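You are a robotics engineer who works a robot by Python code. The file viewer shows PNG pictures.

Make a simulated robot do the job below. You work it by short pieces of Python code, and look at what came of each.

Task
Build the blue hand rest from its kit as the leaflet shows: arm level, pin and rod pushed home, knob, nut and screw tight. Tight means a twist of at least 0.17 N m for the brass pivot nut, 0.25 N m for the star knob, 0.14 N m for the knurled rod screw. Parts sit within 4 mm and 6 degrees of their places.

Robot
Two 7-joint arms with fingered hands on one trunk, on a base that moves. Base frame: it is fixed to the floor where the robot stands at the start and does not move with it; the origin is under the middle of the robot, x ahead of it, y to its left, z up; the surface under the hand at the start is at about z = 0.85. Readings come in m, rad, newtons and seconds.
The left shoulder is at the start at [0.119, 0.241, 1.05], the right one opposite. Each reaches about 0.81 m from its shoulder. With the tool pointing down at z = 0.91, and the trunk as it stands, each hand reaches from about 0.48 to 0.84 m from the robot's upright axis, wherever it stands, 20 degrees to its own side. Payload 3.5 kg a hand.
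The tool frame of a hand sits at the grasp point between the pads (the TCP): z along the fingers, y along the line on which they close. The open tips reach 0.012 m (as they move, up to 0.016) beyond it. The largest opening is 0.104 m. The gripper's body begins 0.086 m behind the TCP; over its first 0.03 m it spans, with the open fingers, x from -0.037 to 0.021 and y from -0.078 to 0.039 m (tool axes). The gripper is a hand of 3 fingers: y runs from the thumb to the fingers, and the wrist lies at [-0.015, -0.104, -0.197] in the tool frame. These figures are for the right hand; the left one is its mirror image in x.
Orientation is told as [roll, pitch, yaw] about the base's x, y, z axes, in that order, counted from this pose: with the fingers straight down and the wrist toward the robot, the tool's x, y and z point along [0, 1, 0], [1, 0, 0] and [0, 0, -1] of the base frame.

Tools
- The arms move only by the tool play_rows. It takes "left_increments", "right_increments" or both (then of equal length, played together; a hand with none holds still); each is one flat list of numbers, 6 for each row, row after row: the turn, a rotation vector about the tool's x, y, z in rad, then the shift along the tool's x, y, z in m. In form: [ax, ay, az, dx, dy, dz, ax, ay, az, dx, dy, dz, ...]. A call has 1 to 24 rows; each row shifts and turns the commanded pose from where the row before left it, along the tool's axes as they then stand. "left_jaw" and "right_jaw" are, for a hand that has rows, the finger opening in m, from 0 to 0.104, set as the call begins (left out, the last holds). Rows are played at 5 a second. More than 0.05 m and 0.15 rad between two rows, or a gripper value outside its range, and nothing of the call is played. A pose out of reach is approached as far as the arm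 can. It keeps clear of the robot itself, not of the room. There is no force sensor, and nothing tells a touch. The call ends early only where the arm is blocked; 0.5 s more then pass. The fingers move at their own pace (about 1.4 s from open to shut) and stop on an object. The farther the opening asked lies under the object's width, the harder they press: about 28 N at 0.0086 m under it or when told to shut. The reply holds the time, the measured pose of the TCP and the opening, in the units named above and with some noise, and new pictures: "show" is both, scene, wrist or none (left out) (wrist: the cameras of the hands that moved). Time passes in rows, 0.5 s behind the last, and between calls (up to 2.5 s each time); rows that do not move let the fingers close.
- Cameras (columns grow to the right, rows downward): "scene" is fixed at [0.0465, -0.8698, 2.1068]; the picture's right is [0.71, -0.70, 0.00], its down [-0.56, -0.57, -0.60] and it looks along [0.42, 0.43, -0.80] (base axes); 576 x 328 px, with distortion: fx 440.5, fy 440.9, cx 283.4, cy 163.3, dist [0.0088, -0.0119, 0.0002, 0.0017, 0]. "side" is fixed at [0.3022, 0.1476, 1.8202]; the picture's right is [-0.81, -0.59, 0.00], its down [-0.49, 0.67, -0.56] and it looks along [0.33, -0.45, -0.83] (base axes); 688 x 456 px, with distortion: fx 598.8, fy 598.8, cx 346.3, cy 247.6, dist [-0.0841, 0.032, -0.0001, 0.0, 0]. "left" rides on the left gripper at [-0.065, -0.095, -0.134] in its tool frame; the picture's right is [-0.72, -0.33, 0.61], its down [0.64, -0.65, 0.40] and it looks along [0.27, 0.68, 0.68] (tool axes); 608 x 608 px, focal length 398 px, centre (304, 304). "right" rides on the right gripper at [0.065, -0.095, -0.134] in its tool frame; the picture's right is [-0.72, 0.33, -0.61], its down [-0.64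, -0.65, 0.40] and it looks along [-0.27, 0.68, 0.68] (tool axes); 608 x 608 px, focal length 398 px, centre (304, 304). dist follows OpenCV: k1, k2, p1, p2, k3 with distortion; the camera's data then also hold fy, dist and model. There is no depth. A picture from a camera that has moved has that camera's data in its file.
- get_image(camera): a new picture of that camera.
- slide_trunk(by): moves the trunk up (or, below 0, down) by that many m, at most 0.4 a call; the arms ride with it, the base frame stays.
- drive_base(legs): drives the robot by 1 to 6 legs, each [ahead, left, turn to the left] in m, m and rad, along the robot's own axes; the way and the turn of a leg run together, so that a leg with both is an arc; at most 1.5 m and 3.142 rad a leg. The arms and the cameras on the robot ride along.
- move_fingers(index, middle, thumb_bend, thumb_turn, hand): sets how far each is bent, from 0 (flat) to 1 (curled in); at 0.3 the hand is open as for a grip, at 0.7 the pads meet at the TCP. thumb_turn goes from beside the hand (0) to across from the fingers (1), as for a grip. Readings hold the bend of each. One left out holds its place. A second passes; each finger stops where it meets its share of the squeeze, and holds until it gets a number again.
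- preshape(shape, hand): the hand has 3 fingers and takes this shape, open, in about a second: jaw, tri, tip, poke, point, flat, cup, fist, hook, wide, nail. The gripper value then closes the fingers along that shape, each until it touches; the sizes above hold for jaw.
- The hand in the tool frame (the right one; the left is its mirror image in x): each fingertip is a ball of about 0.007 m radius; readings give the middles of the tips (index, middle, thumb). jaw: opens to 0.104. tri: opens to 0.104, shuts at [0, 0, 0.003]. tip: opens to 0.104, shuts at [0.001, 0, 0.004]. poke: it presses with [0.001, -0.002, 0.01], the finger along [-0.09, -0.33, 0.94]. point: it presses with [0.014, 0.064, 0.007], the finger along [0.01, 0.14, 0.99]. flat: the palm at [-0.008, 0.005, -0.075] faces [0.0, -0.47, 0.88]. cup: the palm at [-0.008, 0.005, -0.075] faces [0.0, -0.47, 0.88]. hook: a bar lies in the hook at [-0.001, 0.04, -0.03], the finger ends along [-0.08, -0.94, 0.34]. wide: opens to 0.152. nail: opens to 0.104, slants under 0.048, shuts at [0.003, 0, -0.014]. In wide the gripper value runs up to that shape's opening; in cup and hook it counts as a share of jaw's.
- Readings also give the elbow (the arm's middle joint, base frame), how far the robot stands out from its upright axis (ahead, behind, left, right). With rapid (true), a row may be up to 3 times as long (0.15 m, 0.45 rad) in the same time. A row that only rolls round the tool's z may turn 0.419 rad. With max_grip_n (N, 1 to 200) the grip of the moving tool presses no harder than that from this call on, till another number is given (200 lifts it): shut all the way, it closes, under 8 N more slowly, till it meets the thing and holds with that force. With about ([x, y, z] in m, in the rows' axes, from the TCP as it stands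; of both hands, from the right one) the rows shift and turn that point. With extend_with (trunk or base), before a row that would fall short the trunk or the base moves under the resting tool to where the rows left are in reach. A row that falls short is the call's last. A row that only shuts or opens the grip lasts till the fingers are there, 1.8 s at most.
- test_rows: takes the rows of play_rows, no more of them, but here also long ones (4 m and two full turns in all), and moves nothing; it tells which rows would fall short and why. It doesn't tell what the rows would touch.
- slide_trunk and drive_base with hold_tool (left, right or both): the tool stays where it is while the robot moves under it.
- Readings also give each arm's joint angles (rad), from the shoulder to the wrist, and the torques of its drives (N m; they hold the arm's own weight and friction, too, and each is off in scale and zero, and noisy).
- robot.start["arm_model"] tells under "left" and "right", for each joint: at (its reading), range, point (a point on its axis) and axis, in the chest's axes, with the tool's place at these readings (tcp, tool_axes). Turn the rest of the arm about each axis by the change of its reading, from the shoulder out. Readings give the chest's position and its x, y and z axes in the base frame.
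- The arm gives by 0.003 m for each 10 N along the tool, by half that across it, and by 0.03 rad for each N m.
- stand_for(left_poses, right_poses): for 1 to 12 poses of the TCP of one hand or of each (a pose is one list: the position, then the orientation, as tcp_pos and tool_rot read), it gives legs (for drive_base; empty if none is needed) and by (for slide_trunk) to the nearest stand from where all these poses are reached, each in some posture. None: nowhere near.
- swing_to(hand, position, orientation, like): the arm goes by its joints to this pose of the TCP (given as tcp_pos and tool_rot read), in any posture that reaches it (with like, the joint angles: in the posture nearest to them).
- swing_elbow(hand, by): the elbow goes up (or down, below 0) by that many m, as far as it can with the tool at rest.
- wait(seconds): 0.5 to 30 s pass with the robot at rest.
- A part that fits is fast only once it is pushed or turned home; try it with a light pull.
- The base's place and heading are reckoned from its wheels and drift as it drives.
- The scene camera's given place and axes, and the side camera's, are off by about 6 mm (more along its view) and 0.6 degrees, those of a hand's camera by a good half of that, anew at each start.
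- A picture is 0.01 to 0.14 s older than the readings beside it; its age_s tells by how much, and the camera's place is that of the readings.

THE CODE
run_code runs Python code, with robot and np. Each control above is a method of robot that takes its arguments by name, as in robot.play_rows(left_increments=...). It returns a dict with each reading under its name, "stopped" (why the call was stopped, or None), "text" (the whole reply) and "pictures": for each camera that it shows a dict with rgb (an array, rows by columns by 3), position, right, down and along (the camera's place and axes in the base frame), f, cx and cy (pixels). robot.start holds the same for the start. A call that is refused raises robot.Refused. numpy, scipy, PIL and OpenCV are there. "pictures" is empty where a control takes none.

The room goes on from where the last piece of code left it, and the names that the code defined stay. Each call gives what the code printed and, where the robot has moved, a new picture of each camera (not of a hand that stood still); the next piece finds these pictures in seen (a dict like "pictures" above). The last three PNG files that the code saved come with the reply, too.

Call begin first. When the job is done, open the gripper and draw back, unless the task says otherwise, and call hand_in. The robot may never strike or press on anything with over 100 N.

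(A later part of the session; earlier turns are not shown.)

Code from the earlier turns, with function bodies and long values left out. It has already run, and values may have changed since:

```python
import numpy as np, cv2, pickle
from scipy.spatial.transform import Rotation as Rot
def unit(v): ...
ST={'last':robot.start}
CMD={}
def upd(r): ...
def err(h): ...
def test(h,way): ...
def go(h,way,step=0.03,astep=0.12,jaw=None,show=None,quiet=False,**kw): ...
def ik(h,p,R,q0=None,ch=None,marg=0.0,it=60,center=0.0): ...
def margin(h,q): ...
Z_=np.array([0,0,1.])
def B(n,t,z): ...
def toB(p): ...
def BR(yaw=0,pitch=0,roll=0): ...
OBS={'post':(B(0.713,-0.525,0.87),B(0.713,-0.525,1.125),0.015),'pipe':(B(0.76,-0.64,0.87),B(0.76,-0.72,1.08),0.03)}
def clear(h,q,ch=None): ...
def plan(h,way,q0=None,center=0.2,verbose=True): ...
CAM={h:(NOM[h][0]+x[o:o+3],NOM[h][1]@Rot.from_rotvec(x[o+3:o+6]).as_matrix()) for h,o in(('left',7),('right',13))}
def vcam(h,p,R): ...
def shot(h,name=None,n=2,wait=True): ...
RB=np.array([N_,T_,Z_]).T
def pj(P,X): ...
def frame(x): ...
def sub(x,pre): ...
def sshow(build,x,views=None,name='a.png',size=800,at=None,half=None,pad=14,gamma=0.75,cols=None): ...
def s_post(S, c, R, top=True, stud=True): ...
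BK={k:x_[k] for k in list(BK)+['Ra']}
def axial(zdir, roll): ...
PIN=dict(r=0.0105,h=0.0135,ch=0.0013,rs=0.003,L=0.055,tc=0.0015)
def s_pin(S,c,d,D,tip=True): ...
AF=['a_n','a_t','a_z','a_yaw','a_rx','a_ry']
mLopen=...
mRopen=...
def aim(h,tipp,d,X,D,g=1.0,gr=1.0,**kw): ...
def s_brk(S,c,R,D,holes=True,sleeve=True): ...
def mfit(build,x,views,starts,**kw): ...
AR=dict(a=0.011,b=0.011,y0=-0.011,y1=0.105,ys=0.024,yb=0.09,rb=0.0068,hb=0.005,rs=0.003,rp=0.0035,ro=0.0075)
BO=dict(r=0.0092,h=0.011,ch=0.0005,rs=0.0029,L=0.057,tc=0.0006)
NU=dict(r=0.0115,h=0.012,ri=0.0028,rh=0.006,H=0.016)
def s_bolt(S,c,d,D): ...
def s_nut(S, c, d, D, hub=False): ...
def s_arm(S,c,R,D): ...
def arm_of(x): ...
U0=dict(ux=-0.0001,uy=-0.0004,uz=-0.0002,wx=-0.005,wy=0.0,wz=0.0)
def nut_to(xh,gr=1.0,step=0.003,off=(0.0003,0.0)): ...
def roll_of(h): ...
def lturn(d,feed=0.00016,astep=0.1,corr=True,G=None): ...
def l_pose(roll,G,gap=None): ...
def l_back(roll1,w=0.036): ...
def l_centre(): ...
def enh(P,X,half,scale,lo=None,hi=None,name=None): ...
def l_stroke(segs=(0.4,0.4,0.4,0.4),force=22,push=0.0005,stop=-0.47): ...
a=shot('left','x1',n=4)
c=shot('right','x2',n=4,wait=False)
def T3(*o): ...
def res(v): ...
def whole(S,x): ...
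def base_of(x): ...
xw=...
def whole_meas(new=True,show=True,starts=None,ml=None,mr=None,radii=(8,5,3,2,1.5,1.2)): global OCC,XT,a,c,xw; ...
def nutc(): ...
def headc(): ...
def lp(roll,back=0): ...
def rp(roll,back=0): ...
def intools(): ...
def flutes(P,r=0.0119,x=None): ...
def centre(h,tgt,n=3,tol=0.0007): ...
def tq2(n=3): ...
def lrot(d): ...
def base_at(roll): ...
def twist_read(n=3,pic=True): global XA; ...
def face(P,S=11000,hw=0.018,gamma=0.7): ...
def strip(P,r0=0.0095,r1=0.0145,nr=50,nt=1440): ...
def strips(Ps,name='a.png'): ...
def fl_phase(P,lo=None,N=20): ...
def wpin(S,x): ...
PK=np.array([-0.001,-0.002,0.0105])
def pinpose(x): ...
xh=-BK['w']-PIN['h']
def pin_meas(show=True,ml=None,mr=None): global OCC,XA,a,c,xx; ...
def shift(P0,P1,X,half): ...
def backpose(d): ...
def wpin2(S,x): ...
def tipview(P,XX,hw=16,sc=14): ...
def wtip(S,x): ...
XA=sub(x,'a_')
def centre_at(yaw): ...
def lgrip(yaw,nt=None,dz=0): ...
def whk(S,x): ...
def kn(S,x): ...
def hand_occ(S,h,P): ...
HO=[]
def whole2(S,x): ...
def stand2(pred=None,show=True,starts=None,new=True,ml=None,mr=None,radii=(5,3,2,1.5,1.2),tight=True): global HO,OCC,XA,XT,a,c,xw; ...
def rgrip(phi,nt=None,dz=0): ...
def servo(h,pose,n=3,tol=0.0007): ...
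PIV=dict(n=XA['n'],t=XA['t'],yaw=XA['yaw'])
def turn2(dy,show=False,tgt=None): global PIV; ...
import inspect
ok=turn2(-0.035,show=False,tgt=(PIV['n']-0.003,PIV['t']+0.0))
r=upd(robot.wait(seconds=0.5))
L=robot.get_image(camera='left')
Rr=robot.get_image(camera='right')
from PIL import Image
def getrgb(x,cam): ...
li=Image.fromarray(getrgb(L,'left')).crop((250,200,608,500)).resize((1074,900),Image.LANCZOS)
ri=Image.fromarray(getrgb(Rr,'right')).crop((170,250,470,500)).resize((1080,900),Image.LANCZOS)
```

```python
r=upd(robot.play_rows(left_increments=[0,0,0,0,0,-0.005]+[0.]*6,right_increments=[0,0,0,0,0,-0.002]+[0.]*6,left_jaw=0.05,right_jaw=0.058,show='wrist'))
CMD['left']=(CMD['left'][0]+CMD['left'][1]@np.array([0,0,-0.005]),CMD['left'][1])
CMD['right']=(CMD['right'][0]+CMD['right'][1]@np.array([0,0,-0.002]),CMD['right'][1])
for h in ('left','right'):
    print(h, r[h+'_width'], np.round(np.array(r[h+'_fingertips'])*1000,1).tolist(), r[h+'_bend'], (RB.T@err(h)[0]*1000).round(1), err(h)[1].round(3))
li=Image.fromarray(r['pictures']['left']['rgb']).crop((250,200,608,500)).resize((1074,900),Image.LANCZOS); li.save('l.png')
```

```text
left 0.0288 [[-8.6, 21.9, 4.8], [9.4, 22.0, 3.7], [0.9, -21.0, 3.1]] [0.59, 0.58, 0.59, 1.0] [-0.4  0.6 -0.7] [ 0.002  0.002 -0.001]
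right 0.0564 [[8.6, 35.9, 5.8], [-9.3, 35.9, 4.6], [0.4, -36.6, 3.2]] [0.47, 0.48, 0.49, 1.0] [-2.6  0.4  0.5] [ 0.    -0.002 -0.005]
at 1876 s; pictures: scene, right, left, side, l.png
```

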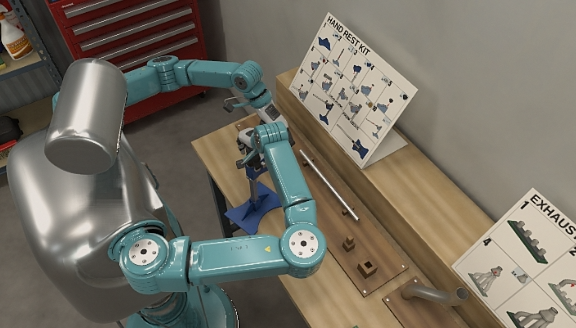

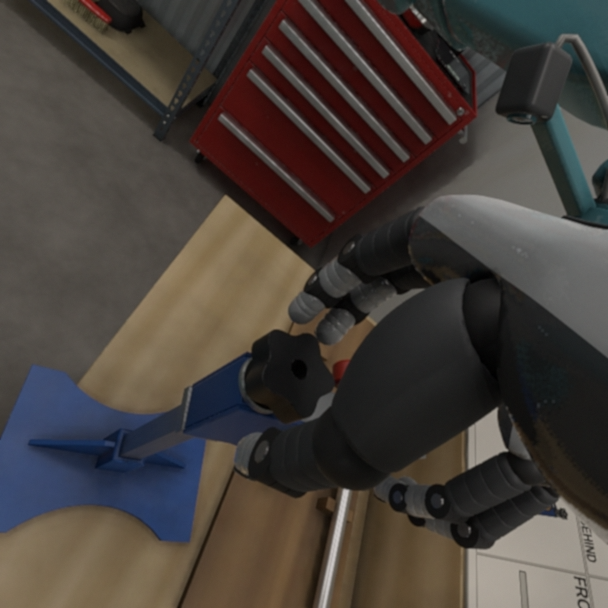

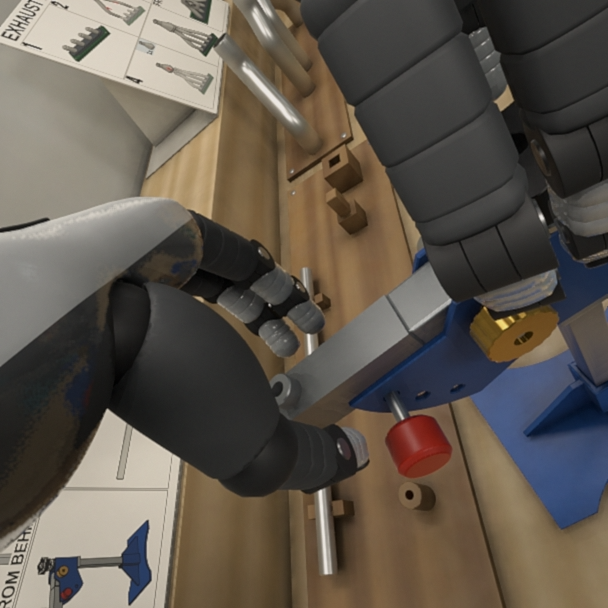

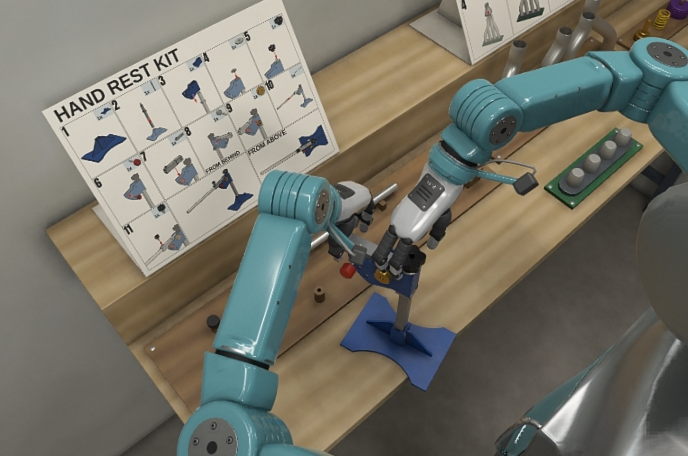

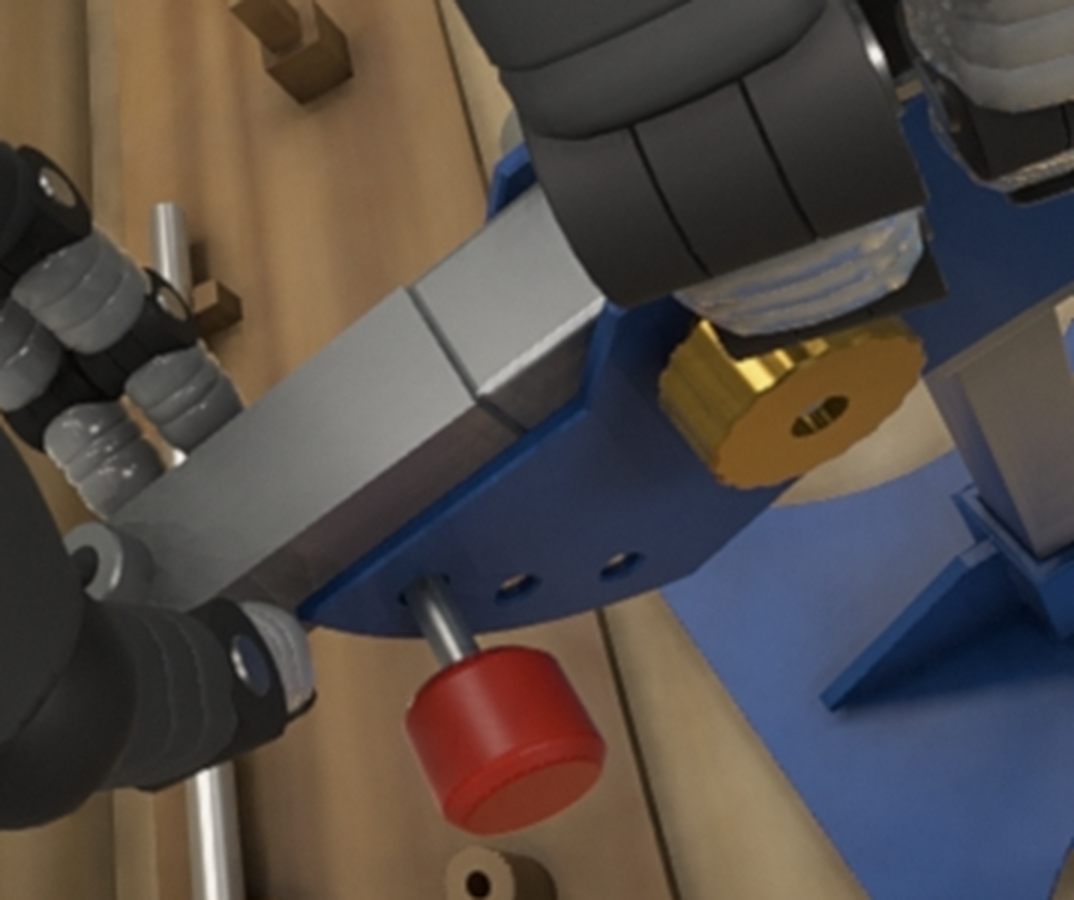

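```python
r=upd(robot.wait(seconds=1.5))
L=robot.get_image(camera='left')
li=Image.fromarray(getrgb(L,'left')).crop((250,200,608,500)).resize((1074,900),Image.LANCZOS); li.save('l.png')
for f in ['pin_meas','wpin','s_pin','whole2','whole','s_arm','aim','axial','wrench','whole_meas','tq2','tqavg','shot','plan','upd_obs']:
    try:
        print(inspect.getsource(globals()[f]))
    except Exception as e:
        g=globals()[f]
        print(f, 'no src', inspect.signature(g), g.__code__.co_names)
print(xw)
```

```text
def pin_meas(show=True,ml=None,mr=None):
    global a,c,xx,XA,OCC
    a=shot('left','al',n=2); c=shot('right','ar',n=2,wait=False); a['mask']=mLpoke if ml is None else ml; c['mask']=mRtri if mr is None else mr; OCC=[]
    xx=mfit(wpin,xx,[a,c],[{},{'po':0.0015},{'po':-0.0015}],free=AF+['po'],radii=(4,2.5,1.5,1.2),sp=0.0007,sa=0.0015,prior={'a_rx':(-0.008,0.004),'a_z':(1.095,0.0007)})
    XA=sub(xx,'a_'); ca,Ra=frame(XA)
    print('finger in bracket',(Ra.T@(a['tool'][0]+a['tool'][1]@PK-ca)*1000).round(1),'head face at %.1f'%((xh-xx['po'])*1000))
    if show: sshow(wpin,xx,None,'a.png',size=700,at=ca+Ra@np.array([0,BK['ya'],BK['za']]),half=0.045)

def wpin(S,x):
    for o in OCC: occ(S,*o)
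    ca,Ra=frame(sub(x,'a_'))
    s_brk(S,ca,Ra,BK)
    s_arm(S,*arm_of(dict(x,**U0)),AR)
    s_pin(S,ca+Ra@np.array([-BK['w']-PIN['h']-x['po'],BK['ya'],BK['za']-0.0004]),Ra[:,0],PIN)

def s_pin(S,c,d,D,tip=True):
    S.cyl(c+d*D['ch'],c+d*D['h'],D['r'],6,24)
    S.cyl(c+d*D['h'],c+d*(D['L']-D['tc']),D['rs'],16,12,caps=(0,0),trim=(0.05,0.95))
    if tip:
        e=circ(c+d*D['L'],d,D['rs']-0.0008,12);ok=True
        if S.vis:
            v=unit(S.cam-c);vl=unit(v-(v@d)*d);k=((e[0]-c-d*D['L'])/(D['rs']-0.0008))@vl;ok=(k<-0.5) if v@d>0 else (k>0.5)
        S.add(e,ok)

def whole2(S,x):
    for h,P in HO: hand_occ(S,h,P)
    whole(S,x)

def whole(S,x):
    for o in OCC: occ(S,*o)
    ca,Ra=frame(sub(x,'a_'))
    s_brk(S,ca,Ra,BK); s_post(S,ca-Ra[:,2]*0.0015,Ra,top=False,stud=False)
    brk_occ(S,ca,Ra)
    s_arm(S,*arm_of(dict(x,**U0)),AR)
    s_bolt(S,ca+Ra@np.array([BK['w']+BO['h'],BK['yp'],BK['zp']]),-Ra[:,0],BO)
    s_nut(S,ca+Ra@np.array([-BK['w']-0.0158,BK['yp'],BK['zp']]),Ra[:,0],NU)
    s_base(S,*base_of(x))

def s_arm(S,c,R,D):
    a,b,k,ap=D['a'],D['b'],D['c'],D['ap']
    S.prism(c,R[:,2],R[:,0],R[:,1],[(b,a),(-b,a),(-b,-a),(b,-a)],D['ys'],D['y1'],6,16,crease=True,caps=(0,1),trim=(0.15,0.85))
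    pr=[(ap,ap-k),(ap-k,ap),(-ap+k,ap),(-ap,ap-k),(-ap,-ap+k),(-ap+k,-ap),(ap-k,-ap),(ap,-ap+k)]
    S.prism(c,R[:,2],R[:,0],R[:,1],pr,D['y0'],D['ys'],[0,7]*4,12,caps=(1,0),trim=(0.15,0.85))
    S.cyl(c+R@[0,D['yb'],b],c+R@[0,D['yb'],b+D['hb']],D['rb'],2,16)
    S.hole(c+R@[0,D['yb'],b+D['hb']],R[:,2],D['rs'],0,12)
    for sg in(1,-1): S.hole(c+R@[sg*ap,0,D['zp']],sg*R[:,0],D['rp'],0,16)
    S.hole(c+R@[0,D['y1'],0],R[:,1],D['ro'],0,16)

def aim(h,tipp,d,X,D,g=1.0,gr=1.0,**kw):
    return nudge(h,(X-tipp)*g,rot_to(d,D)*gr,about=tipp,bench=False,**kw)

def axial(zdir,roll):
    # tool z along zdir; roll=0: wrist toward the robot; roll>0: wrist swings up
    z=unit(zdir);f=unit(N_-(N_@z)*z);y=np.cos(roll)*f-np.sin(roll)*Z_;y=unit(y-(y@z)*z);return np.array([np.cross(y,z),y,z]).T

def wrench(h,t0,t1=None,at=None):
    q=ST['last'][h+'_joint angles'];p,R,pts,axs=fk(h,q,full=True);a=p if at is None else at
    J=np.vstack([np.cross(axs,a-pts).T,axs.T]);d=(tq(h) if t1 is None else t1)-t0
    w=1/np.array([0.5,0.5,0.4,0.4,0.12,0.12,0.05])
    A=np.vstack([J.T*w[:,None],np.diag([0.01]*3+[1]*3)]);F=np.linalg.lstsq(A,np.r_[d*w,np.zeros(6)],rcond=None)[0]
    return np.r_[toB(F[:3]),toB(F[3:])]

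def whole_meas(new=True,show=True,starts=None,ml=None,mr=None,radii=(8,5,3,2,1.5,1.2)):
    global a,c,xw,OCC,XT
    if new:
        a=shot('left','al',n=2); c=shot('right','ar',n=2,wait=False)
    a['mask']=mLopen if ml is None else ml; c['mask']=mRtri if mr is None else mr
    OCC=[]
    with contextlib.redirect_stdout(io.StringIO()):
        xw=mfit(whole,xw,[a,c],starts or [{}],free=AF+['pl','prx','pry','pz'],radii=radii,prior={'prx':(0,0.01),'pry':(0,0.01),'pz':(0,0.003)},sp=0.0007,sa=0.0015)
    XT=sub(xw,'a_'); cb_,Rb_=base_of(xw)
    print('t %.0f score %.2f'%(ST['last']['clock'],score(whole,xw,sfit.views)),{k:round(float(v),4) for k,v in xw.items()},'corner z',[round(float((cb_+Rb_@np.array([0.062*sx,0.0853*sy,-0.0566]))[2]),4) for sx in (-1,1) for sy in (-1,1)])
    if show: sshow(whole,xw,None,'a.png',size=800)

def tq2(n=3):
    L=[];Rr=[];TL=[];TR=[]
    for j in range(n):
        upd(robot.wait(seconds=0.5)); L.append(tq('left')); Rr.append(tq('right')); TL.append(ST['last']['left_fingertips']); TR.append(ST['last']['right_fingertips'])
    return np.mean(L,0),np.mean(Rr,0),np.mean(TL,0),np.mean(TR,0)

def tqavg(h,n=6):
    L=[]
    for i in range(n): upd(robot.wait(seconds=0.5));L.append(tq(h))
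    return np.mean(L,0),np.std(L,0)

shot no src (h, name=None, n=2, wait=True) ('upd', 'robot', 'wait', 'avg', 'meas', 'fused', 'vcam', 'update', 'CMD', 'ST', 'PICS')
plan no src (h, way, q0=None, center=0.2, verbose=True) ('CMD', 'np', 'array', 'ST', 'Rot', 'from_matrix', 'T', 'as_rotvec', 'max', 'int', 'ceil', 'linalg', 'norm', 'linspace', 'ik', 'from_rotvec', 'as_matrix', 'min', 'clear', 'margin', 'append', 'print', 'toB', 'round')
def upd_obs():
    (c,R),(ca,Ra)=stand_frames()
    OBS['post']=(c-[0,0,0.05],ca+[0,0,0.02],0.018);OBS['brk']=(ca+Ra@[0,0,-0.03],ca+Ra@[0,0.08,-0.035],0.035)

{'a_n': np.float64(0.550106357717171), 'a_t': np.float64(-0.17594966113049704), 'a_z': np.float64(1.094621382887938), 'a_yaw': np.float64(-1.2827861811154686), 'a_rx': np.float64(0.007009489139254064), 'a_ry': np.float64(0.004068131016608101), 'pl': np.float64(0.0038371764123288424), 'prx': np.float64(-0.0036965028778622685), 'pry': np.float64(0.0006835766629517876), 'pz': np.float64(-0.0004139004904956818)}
at 1878 s; pictures: scene, side, l.png
```

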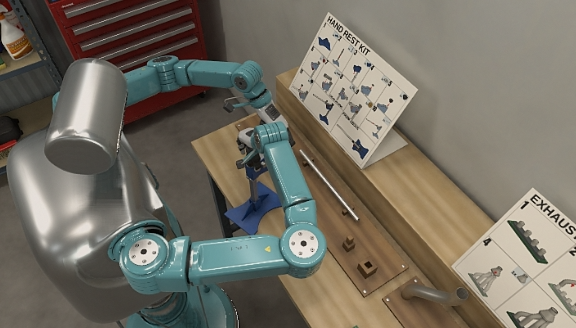

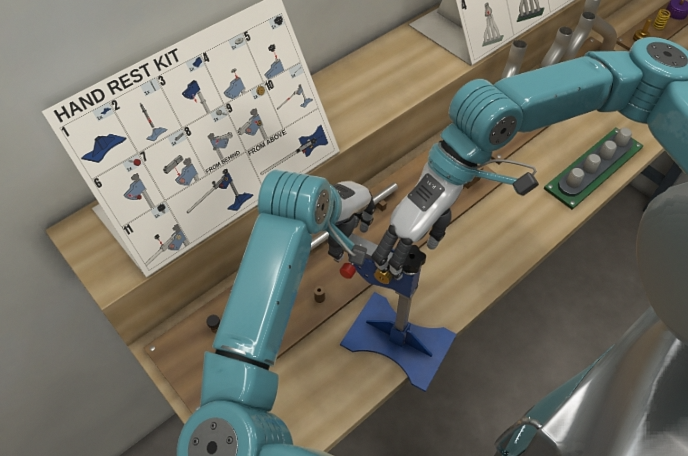

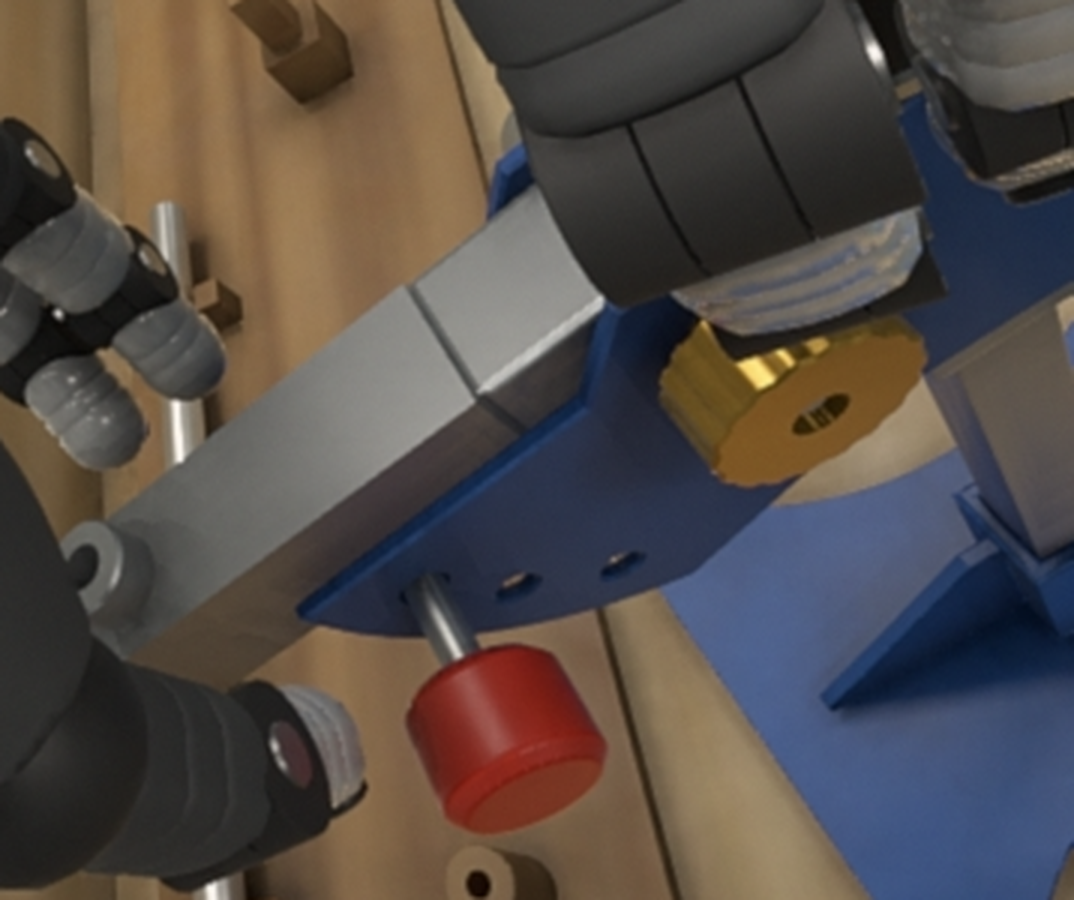

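```python
print('BK',{k:np.round(v,4) for k,v in BK.items()}); print('PIN',PIN); print('AR',AR); print('U0',U0); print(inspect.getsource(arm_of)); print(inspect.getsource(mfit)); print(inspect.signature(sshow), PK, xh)
stand2(show=False,ml=mLopen,mr=mRopen,tight=False)
def wpin2(S,x):
    for h,P in HO: hand_occ(S,h,P)
    ca,Ra=frame(sub(x,'a_'))
    s_brk(S,ca,Ra,BK)
    u=dict(U0); 
    for k in U0:
        if k in x: u[k]=x[k]
    s_arm(S,*arm_of(dict(x,**u)),AR)
    d=Ra@unit(np.array([1,x['p_y'],x['p_z']]))
    hole=ca+Ra@np.array([-BK['w'],BK['ya'],BK['za']-0.0004])
    s_pin(S,hole-d*(PIN['h']+x['po']),d,PIN)
x2=dict({'a_'+k:v for k,v in XA.items()},po=0.016,p_y=0,p_z=0,**U0)
x2=mfit(wpin2,x2,[a,c],[{},{'po':0.002},{'po':-0.002}],free=['po','p_y','p_z'],radii=(6,4,2.5,1.5,1.2),sp=0.0007,sa=0.0015)
print({k:round(float(v),4) for k,v in x2.items()})
ca,Ra=frame(XA)
sshow(wpin2,x2,None,'a.png',size=800,at=ca+Ra@np.array([0,BK['ya'],BK['za']]),half=0.055)
```

```text
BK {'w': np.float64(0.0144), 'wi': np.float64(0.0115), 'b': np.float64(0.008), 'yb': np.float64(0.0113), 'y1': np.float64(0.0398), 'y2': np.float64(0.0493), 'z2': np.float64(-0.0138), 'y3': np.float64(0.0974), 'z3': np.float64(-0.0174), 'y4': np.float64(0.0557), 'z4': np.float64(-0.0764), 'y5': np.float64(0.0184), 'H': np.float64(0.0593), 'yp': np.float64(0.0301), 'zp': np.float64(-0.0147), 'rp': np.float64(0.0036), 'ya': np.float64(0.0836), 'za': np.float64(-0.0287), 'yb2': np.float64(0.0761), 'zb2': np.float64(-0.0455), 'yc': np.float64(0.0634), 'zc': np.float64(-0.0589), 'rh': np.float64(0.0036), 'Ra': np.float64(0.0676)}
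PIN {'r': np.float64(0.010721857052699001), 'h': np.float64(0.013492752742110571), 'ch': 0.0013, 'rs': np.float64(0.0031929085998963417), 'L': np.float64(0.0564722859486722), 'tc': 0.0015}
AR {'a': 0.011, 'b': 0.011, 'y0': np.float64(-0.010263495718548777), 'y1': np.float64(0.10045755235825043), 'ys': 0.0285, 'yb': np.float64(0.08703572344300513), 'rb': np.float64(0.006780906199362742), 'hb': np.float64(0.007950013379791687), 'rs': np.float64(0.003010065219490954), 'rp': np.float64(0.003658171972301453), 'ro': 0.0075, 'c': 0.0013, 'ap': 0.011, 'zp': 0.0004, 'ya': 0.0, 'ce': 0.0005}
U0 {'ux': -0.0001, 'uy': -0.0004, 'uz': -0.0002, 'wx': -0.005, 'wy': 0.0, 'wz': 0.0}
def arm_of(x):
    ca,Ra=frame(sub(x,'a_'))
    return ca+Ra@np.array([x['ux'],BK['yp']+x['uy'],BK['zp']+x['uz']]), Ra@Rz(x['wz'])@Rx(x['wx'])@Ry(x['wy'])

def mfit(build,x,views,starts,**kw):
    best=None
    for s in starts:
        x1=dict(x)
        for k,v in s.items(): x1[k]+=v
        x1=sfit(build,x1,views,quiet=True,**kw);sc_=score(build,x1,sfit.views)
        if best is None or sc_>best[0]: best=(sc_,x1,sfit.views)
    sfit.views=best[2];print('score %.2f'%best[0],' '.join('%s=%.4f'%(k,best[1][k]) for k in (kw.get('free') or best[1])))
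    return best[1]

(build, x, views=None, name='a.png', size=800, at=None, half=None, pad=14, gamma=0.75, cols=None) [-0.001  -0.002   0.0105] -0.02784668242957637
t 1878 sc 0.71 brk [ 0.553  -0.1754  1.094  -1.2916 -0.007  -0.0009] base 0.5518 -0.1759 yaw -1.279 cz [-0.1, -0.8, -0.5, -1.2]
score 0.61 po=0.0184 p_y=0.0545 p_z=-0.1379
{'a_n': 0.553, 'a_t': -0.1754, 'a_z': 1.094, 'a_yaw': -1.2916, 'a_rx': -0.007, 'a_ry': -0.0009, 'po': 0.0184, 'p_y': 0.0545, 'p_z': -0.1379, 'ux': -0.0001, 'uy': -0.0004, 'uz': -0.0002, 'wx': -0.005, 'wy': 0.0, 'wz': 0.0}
at 1878 s; pictures: scene, side, a.png
```

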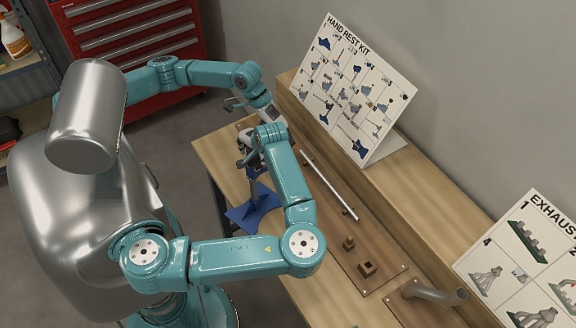

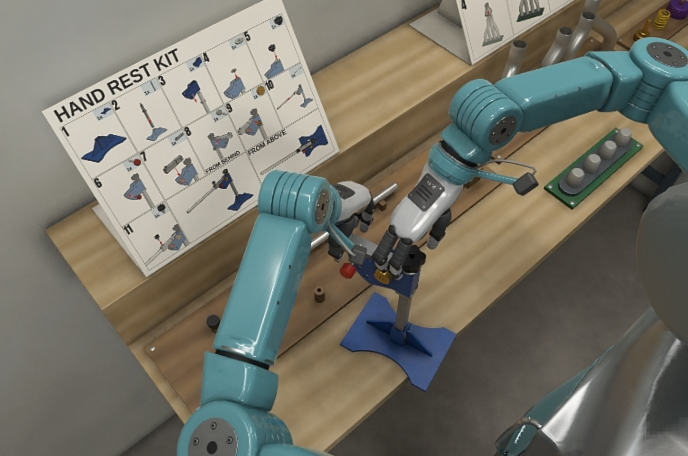

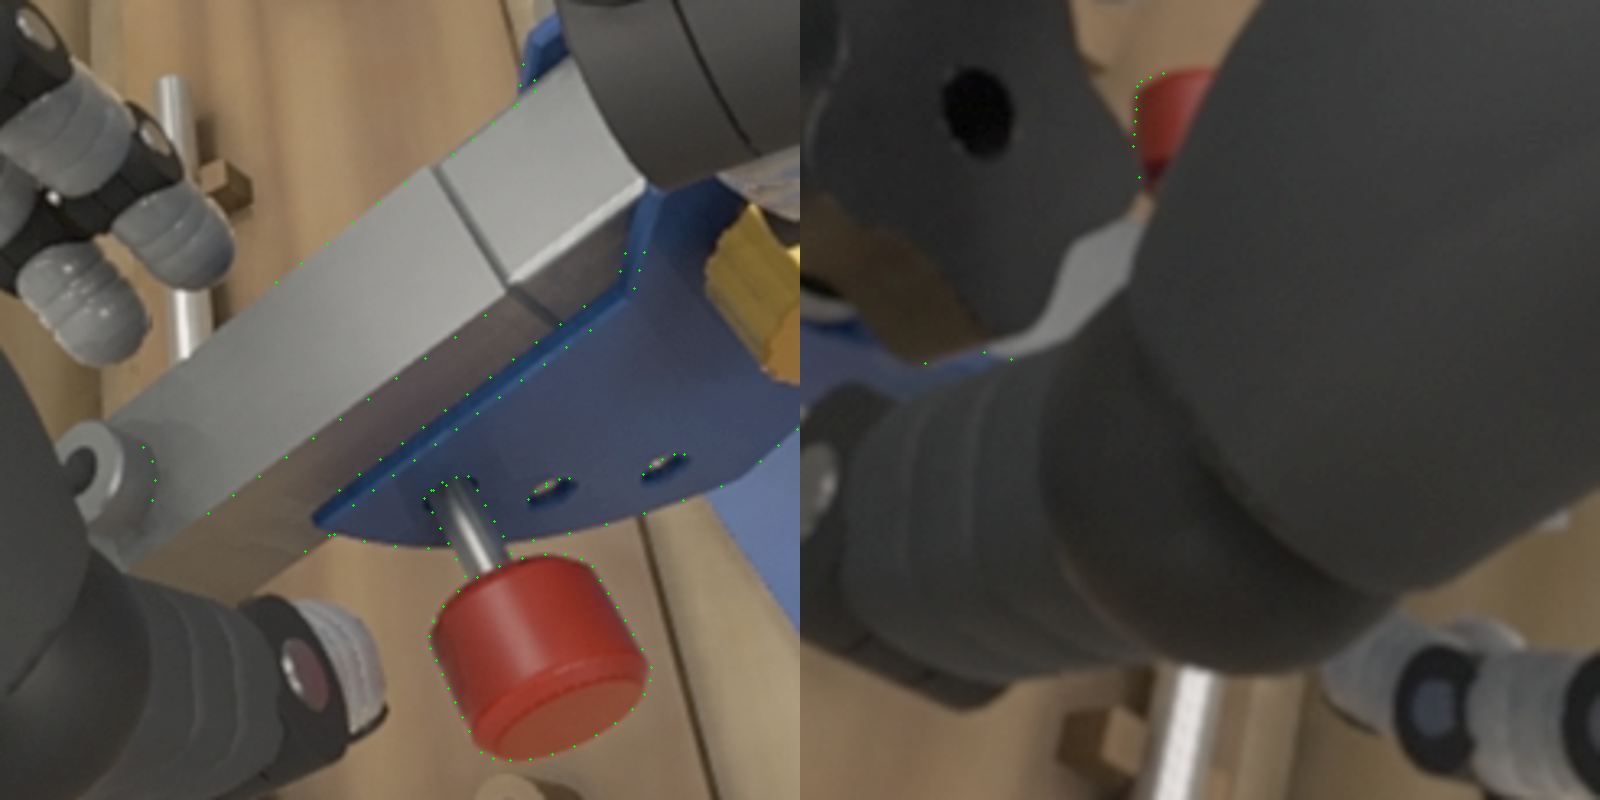

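```python
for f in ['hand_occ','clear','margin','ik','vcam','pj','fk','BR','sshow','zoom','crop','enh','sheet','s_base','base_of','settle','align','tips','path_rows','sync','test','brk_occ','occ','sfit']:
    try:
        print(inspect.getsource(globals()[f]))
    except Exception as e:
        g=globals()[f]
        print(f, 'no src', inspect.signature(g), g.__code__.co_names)
print({k:(np.round(toB(v[0]),3),np.round(toB(v[1]),3),v[2]) for k,v in OBS.items()})
print(type(mRopen), getattr(mRopen,'shape',None), getattr(mRopen,'dtype',None), np.mean(mRopen>0))
print(a.keys())
```

```text
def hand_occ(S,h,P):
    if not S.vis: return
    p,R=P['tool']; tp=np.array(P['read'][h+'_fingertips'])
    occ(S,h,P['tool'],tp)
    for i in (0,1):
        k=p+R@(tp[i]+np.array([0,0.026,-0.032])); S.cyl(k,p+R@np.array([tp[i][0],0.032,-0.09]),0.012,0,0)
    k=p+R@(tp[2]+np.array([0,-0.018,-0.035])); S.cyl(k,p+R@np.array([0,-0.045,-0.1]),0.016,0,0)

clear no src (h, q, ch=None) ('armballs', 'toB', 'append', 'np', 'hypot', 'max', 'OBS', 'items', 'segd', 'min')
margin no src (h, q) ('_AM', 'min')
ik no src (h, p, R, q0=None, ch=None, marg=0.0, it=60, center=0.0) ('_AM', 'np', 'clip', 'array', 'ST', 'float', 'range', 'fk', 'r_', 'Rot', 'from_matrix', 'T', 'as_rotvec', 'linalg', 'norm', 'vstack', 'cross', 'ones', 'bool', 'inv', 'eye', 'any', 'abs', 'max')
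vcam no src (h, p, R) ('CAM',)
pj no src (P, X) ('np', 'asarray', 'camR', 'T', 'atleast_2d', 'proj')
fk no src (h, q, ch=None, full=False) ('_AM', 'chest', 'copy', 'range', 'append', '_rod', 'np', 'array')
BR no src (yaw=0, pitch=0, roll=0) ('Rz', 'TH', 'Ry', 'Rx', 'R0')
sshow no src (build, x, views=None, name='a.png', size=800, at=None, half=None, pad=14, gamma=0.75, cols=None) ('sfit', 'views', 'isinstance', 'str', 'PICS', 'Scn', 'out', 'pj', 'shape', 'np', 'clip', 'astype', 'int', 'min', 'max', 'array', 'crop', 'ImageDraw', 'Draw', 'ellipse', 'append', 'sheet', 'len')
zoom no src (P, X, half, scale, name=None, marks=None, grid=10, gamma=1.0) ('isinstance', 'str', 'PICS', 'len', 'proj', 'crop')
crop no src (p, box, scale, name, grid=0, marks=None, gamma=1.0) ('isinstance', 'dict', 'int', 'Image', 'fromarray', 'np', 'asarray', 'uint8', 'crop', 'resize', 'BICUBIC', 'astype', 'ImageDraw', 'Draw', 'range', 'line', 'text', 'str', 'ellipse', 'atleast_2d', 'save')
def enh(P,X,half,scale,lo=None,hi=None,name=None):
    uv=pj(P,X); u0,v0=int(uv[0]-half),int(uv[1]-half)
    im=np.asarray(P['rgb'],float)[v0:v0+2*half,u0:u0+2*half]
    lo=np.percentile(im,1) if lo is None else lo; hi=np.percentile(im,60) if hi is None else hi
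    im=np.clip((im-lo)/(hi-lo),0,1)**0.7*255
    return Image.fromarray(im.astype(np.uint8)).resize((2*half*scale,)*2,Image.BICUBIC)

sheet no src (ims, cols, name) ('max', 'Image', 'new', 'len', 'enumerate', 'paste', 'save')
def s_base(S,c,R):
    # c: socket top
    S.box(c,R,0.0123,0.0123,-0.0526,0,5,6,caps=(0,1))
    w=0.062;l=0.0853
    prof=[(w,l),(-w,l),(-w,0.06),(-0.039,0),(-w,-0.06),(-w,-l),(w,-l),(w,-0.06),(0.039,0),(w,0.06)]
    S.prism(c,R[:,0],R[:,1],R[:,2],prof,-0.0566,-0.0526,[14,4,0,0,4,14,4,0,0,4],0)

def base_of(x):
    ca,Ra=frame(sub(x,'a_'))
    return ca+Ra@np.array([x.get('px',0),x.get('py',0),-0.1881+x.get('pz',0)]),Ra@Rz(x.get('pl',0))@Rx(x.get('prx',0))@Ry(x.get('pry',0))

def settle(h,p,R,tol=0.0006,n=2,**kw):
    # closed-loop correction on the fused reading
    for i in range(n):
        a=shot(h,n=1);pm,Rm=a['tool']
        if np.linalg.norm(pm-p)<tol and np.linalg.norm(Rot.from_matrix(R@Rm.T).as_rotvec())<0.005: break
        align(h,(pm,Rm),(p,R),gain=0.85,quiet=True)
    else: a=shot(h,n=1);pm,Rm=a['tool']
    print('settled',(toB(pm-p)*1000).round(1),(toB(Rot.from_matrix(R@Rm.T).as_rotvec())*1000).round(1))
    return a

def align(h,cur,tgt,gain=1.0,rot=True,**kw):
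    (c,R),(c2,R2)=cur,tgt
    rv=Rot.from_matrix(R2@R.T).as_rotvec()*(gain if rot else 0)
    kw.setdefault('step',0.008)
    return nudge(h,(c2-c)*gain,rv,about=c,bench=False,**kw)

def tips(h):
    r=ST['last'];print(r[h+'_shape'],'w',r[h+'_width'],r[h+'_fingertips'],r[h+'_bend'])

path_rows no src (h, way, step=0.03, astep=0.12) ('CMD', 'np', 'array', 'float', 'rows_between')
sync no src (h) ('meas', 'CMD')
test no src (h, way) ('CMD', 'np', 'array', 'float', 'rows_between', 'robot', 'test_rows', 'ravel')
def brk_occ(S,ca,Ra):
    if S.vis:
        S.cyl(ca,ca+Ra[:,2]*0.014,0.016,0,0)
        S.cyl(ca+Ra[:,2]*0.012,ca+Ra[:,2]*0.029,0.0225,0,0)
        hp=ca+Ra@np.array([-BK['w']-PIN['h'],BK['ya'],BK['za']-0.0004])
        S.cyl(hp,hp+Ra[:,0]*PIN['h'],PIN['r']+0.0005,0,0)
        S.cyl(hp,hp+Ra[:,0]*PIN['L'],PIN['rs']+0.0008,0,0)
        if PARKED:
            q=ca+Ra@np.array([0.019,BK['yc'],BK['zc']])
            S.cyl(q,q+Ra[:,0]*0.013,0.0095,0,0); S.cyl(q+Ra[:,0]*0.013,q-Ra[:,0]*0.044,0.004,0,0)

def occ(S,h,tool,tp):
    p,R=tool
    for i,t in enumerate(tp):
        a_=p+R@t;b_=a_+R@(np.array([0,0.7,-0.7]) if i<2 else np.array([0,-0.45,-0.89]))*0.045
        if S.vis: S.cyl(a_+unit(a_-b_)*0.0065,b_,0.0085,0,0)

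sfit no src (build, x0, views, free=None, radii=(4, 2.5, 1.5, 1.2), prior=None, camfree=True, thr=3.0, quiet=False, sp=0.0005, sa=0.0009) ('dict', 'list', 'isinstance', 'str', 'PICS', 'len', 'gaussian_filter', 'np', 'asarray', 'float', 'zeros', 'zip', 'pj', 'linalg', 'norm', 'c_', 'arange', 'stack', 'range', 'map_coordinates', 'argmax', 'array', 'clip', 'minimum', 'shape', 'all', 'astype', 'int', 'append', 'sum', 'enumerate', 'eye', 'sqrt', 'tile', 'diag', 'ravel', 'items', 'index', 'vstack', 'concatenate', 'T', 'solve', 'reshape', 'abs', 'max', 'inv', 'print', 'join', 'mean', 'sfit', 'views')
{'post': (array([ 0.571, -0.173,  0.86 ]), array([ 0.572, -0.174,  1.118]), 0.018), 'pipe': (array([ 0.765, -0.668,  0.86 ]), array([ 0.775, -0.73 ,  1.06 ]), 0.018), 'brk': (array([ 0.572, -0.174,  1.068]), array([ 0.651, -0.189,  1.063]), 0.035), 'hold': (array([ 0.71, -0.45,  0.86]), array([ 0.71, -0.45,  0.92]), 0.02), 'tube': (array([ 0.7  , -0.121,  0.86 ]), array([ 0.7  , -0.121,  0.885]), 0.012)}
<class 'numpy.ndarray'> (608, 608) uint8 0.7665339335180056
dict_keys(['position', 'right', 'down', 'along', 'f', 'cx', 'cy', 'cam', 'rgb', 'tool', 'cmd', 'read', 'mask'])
at 1878 s; pictures: none, as the robot has not moved
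```

```python
def set_obs(XA_):
    ca,Ra=frame(XA_)
    OBS['post']=(ca-[0,0,0.235],ca+[0,0,0.02],0.02);OBS['brk']=(ca+Ra@[0,0,-0.03],ca+Ra@[0,0.10,-0.03],0.035)
    OBS['tube']=(B(0.708,-0.123,0.86),B(0.708,-0.123,0.885),0.012)
    OBS['hold']=(B(0.72,-0.45,0.86),B(0.72,-0.45,0.92),0.02)
set_obs(XA)
ca,Ra=frame(XA); hole=ca+Ra@np.array([BK['w'],BK['ya'],BK['za']])
q0=np.array(ST['last']['right_joint angles'])
print(clear('right',q0), margin('right',q0), ik('right',*CMD['right']))
print(CAM['right'] if 'right' in CAM else CAM.keys())
from scipy.ndimage import distance_transform_edt
dm=distance_transform_edt(np.pad(mRopen>0,1))[1:-1,1:-1]
print(mRopen[300,100],mRopen[400,500])
```

```text
(np.float64(0.04128491364186332), 'palm-post') 0.60527 (array([ 1.5766,  0.564 , -1.4242,  1.9018,  1.6695, -1.0583, -0.1817]), np.float64(2.981991904068828e-05))
(array([ 0.0633, -0.0941, -0.1291]), array([[-0.7185, -0.6407, -0.2708],
       [ 0.327 , -0.6547,  0.6815],
       [-0.6139,  0.4011,  0.6799]]))
255 0
at 1878 s; pictures: none, as the robot has not moved
```

```python
rng=np.random.default_rng(0); res=[]
Rcur=CMD['right'][1]
for i in range(4000):
    yaw=rng.uniform(0.3,2.6); pit=rng.uniform(-1.0,0.3); rol=rng.uniform(-0.8,0.8); D=rng.uniform(0.13,0.2)
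    R=BR(yaw,pit,rol); cam=hole+Ra[:,0]*D; p=cam-R@CAM['right'][0]
    P=vcam('right',p,R); uv=pj(P,hole); 
    if (hole-P['position'])@P['along']<0.05 or not (40<uv[0]<568 and 40<uv[1]<568): continue
    if dm[int(uv[1]),int(uv[0])]<70: continue
    q,e=ik('right',p,R,q0,center=0.2)
    if e>1e-3: continue
    cl=clear('right',q); m=margin('right',q)
    if cl[0]<0.03 or m<0.25: continue
    ang=np.linalg.norm(Rot.from_matrix(R@Rcur.T).as_rotvec())
    res.append((D+0.03*ang+0.01*np.linalg.norm(q-q0),yaw,pit,rol,D,uv.round(0),cl,m,toB(p).round(3),q.round(2)))
res.sort(key=lambda v:v[0])
for v in res[:8]: print(np.round(v[:5],3),v[5:])
```

```text
[ 0.181  1.805 -0.677 -0.399  0.134] (array([164.,  80.]), (np.float64(0.050039661052032), 'palm-brk'), np.float64(0.4968528907545664), array([ 0.749, -0.141,  1.05 ]), array([ 1.06,  0.1 , -0.64,  0.71,  1.92, -1.18, -1.79]))
[ 0.182  1.827 -0.747 -0.268  0.132] (array([167., 146.]), (np.float64(0.03981110504511293), 'palm-brk'), np.float64(0.3986121493501573), array([ 0.73 , -0.131,  1.05 ]), array([ 1.15,  0.  , -0.59,  0.43,  1.96, -1.36, -1.85]))
[ 0.186  2.047 -0.424 -0.753  0.137] (array([273.,  74.]), (np.float64(0.03993863452850982), 'palm-brk'), np.float64(0.613351222770926), array([ 0.745, -0.141,  1.057]), array([ 1.01,  0.21, -0.76,  1.03,  1.86, -1.04, -1.93]))
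[ 0.187  2.023 -0.813 -0.714  0.132] (array([ 96., 109.]), (np.float64(0.05550070005613414), 'palm-brk'), np.float64(0.4932805354174602), array([ 0.746, -0.14 ,  1.095]), array([ 0.96,  0.09, -0.46,  0.84,  1.97, -1.2 , -1.95]))
[ 0.19   2.044 -0.642 -0.719  0.138] (array([180.,  98.]), (np.float64(0.04993288884231345), 'palm-brk'), np.float64(0.5456762169972998), array([ 0.744, -0.141,  1.077]), array([ 0.99,  0.14, -0.59,  0.91,  1.93, -1.16, -1.95]))
[ 0.19   1.792 -0.749 -0.378  0.142] (array([133.,  98.]), (np.float64(0.058326482312249434), 'palm-brk'), np.float64(0.4815961850223914), array([ 0.751, -0.148,  1.058]), array([ 1.07,  0.08, -0.57,  0.64,  1.95, -1.24, -1.82]))
[ 0.191  2.159 -0.834 -0.671  0.133] (array([128., 191.]), (np.float64(0.04353858430711016), 'palm-brk'), np.float64(0.44819272022252465), array([ 0.721, -0.131,  1.093]), array([ 1.04,  0.05, -0.48,  0.67,  2.01, -1.39, -1.99]))
[ 0.194  1.767 -0.542 -0.219  0.151] (array([231.,  77.]), (np.float64(0.05520127276863032), 'palm-brk'), np.float64(0.4088340431671441), array([ 0.74 , -0.158,  1.017]), array([ 1.19,  0.04, -0.75,  0.44,  1.9 , -1.3 , -1.79]))
at 1878 s; pictures: none, as the robot has not moved
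```

```python
ca,Ra=frame(XA)
pR,RR_=CMD['right']; pL,RL_=CMD['left']
wayR=[(pR+Z_*0.045,RR_),(B(0.555,-0.25,1.19),BR(0.9))]
plan('right',wayR)
headc=ca+Ra@np.array([-BK['w']-PIN['h']-0.0184,BK['ya'],BK['za']])
Rax=axial(Ra[:,0],0.3)
wayL=[(pL+Z_*0.045,RL_),(headc-Ra[:,0]*0.05+Z_*0.07,Rot.from_rotvec(0.5*Rot.from_matrix(Rax@RL_.T).as_rotvec()).as_matrix()@RL_),(headc-Ra[:,0]*0.04,Rax)]
plan('left',wayL)
print(np.linalg.norm(Rot.from_matrix(Rax@RL_.T).as_rotvec()))
```

```text
plan [ 0.555 -0.179  1.167] clear 0.084 palm-post margin 0.64 err 0.0000 [ 1.6   0.54 -1.3   1.88  1.71 -1.18 -0.16]
 plan [ 0.555 -0.25   1.19 ] clear 0.100 palm-post margin 0.35 err 0.0000 [ 1.7   0.79 -1.31  2.16  1.47 -1.23  0.52]
 plan [ 0.653 -0.147  1.132] clear 0.083 palm-brk margin 0.76 err 0.0000 [ 1.42  0.44 -1.16  1.58  1.48 -1.25 -0.16]
 plan [ 0.607 -0.06   1.135] clear 0.087 palm-brk margin 0.53 err 0.0000 [ 0.78  0.94 -0.7   1.98  1.64 -0.79  0.45]
 plan [ 0.609 -0.07   1.065] clear 0.096 palm-brk margin 0.39 err 0.0000 [-0.01  0.51 -0.29  2.12  0.82 -0.48  1.49]
2.2431155194942725
at 1878 s; pictures: none, as the robot has not moved
```

```python
a_top=dict(a); c_top=dict(c)
go('right',wayR,step=0.015,astep=0.1)
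go('left',wayL,step=0.015,astep=0.12,jaw=0.04)
a=shot('left','al',n=3); a['mask']=mLopen
c=shot('right','ar',n=2,wait=False); c['mask']=mRopen
HO=[]; 
x3=mfit(wpin2,x2,[a_top,a],[{},{'p_z':0.1},{'p_z':0.14,'po':-0.002}],free=AF+['po','p_y','p_z','wx'],radii=(6,4,2.5,1.5,1.2),sp=0.0008,sa=0.002,prior={'a_rx':(-0.007,0.004),'a_z':(1.0945,0.0007),'a_ry':(0,0.004)})
sshow(wpin2,x3,None,'a.png',size=800,at=ca+Ra@np.array([-0.01,BK['ya'],BK['za']]),half=0.05)
```

```text
right t 1880.7 p [ 0.4876 -0.3612  1.1904] rpy [ 0.008 -0.001  0.68 ] w 0.0571 err mm [-2.   0.5  0.4] mrad [ 7.  4. -7.] q [1.775, 0.798, -1.395, 2.166, 1.496, -1.171, 0.536]
left t 1886.0 p [ 0.5812 -0.1948  1.0646] rpy [-1.573  0.302  0.066] w 0.039 err mm [0.2 2.  0. ] mrad [-1.  2.  0.] q [0.023, 0.595, -0.349, 2.124, 0.744, -0.422, 1.628]
score 0.49 a_n=0.5539 a_t=-0.1778 a_z=1.0942 a_yaw=-1.2866 a_rx=-0.0083 a_ry=0.0089 po=0.0185 p_y=0.0296 p_z=-0.0933 wx=-0.0060
at 1886 s; pictures: scene, right, left, side, a.png
```

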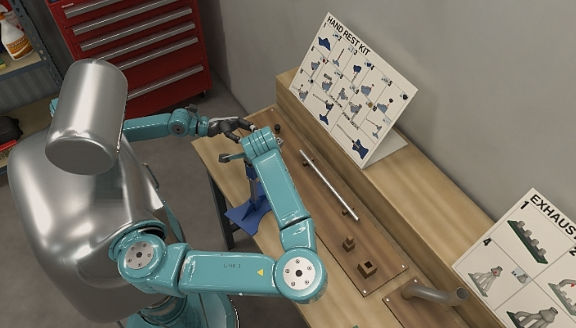

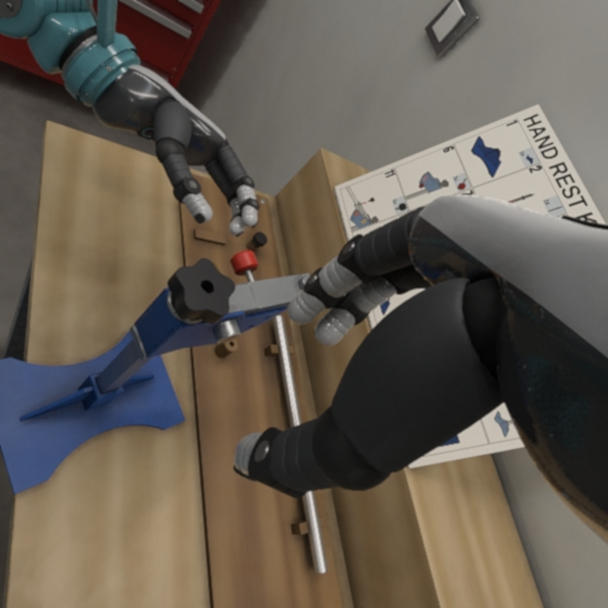

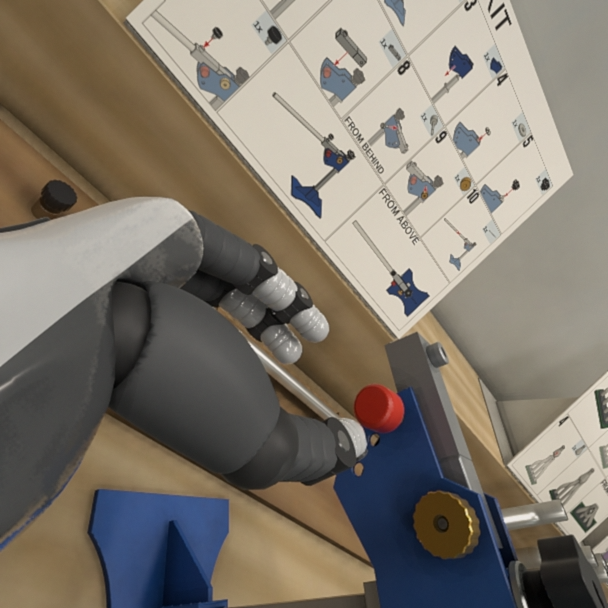

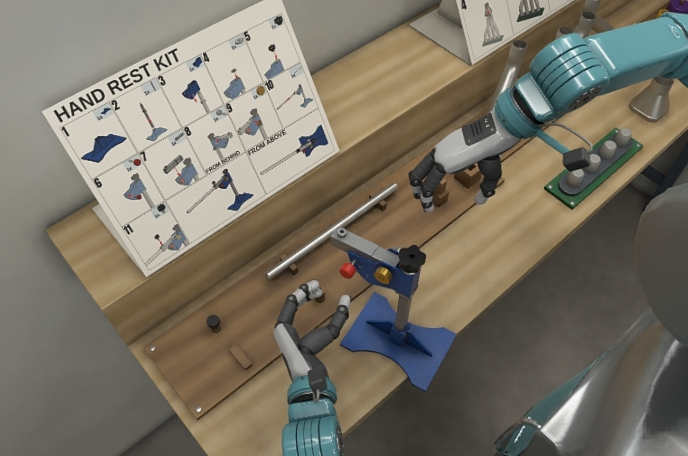

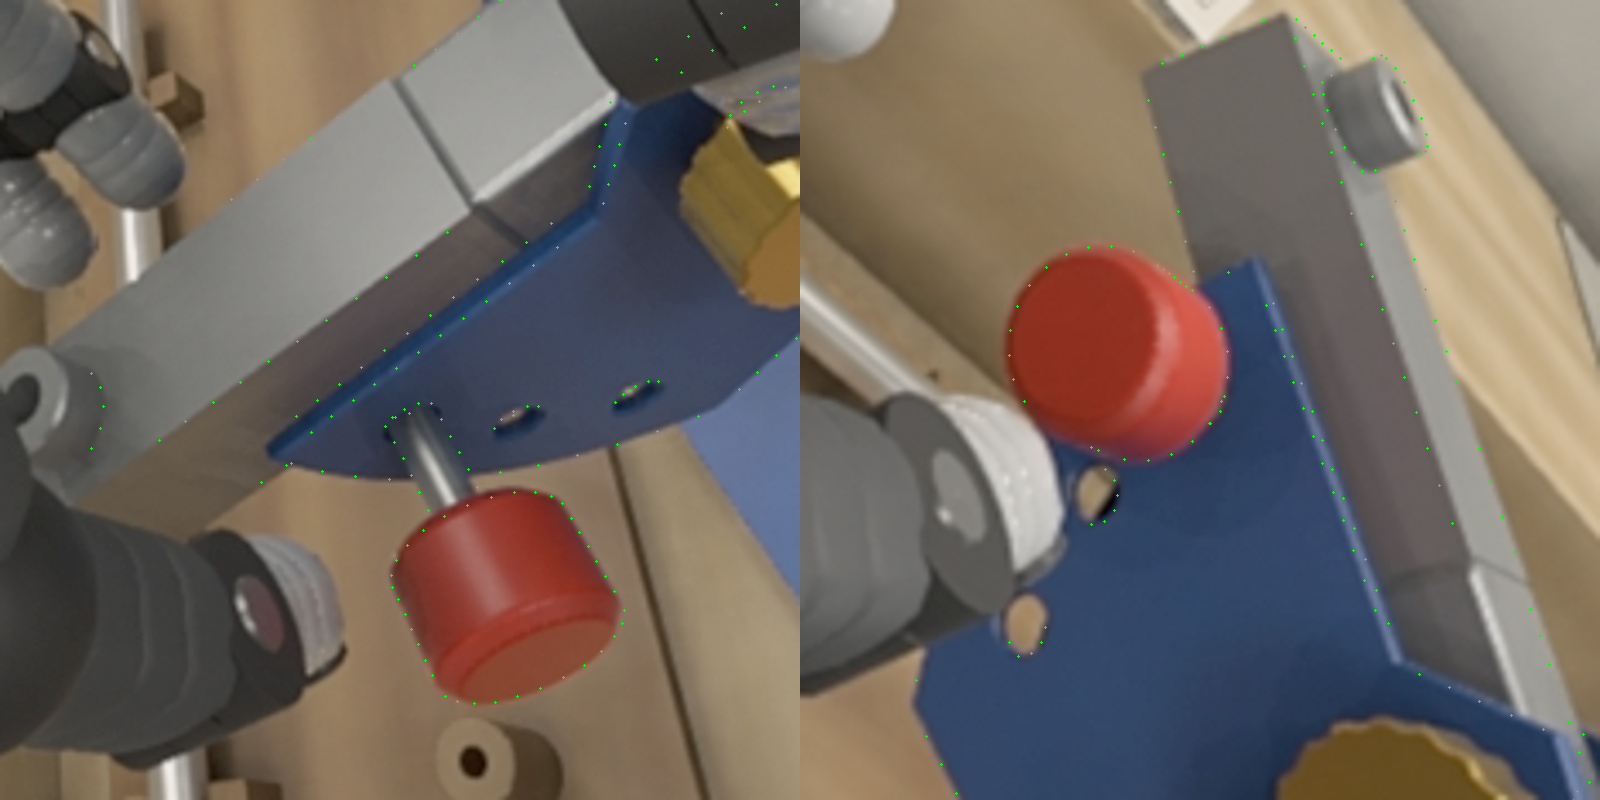

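```python
def wpin3(S,x):
    if S.vis:
        for h,P in HO:
            if np.linalg.norm(S.cam-P['position'])<0.01 or P.get('live'): hand_occ(S,h,P)
    ca,Ra=frame(sub(x,'a_'))
    s_brk(S,ca,Ra,BK)
    S.vis and S.cyl(ca+Ra[:,2]*0.012,ca+Ra[:,2]*0.029,0.0225,0,0)
    s_post(S,ca-Ra[:,2]*0.0015,Ra,top=False,stud=False)
    s_arm(S,*arm_of(dict(x,**dict(U0,wx=x['wx']))),AR)
    s_nut(S,ca+Ra@np.array([-BK['w']-0.0158,BK['yp'],BK['zp']]),Ra[:,0],NU)
    s_bolt(S,ca+Ra@np.array([BK['w']+BO['h'],BK['yp'],BK['zp']]),-Ra[:,0],BO)
    d=Ra@unit(np.array([1,x['p_y'],x['p_z']]))
    hole=ca+Ra@np.array([-BK['w'],BK['ya'],BK['za']-0.0004])
    s_pin(S,hole-d*(PIN['h']+x['po']),d,PIN)
HO=[('right',c_top)]; c_top['live']=False
x3=mfit(wpin3,x3,[a_top,a,c],[{},{'p_z':0.09},{'a_t':0.002}],free=AF+['po','p_y','p_z','wx'],radii=(5,3,2,1.5,1.2),sp=0.0012,sa=0.003,prior={'a_rx':(-0.007,0.004),'a_z':(1.0945,0.0007),'a_ry':(0,0.004)})
sshow(wpin3,x3,None,'a.png',size=640,at=ca+Ra@np.array([-0.01,0.065,BK['za']]),half=0.065)
```

```text
score 0.55 a_n=0.5534 a_t=-0.1758 a_z=1.0946 a_yaw=-1.2921 a_rx=-0.0079 a_ry=0.0009 po=0.0179 p_y=0.0425 p_z=-0.0734 wx=-0.0095
at 1886 s; pictures: a.png
```

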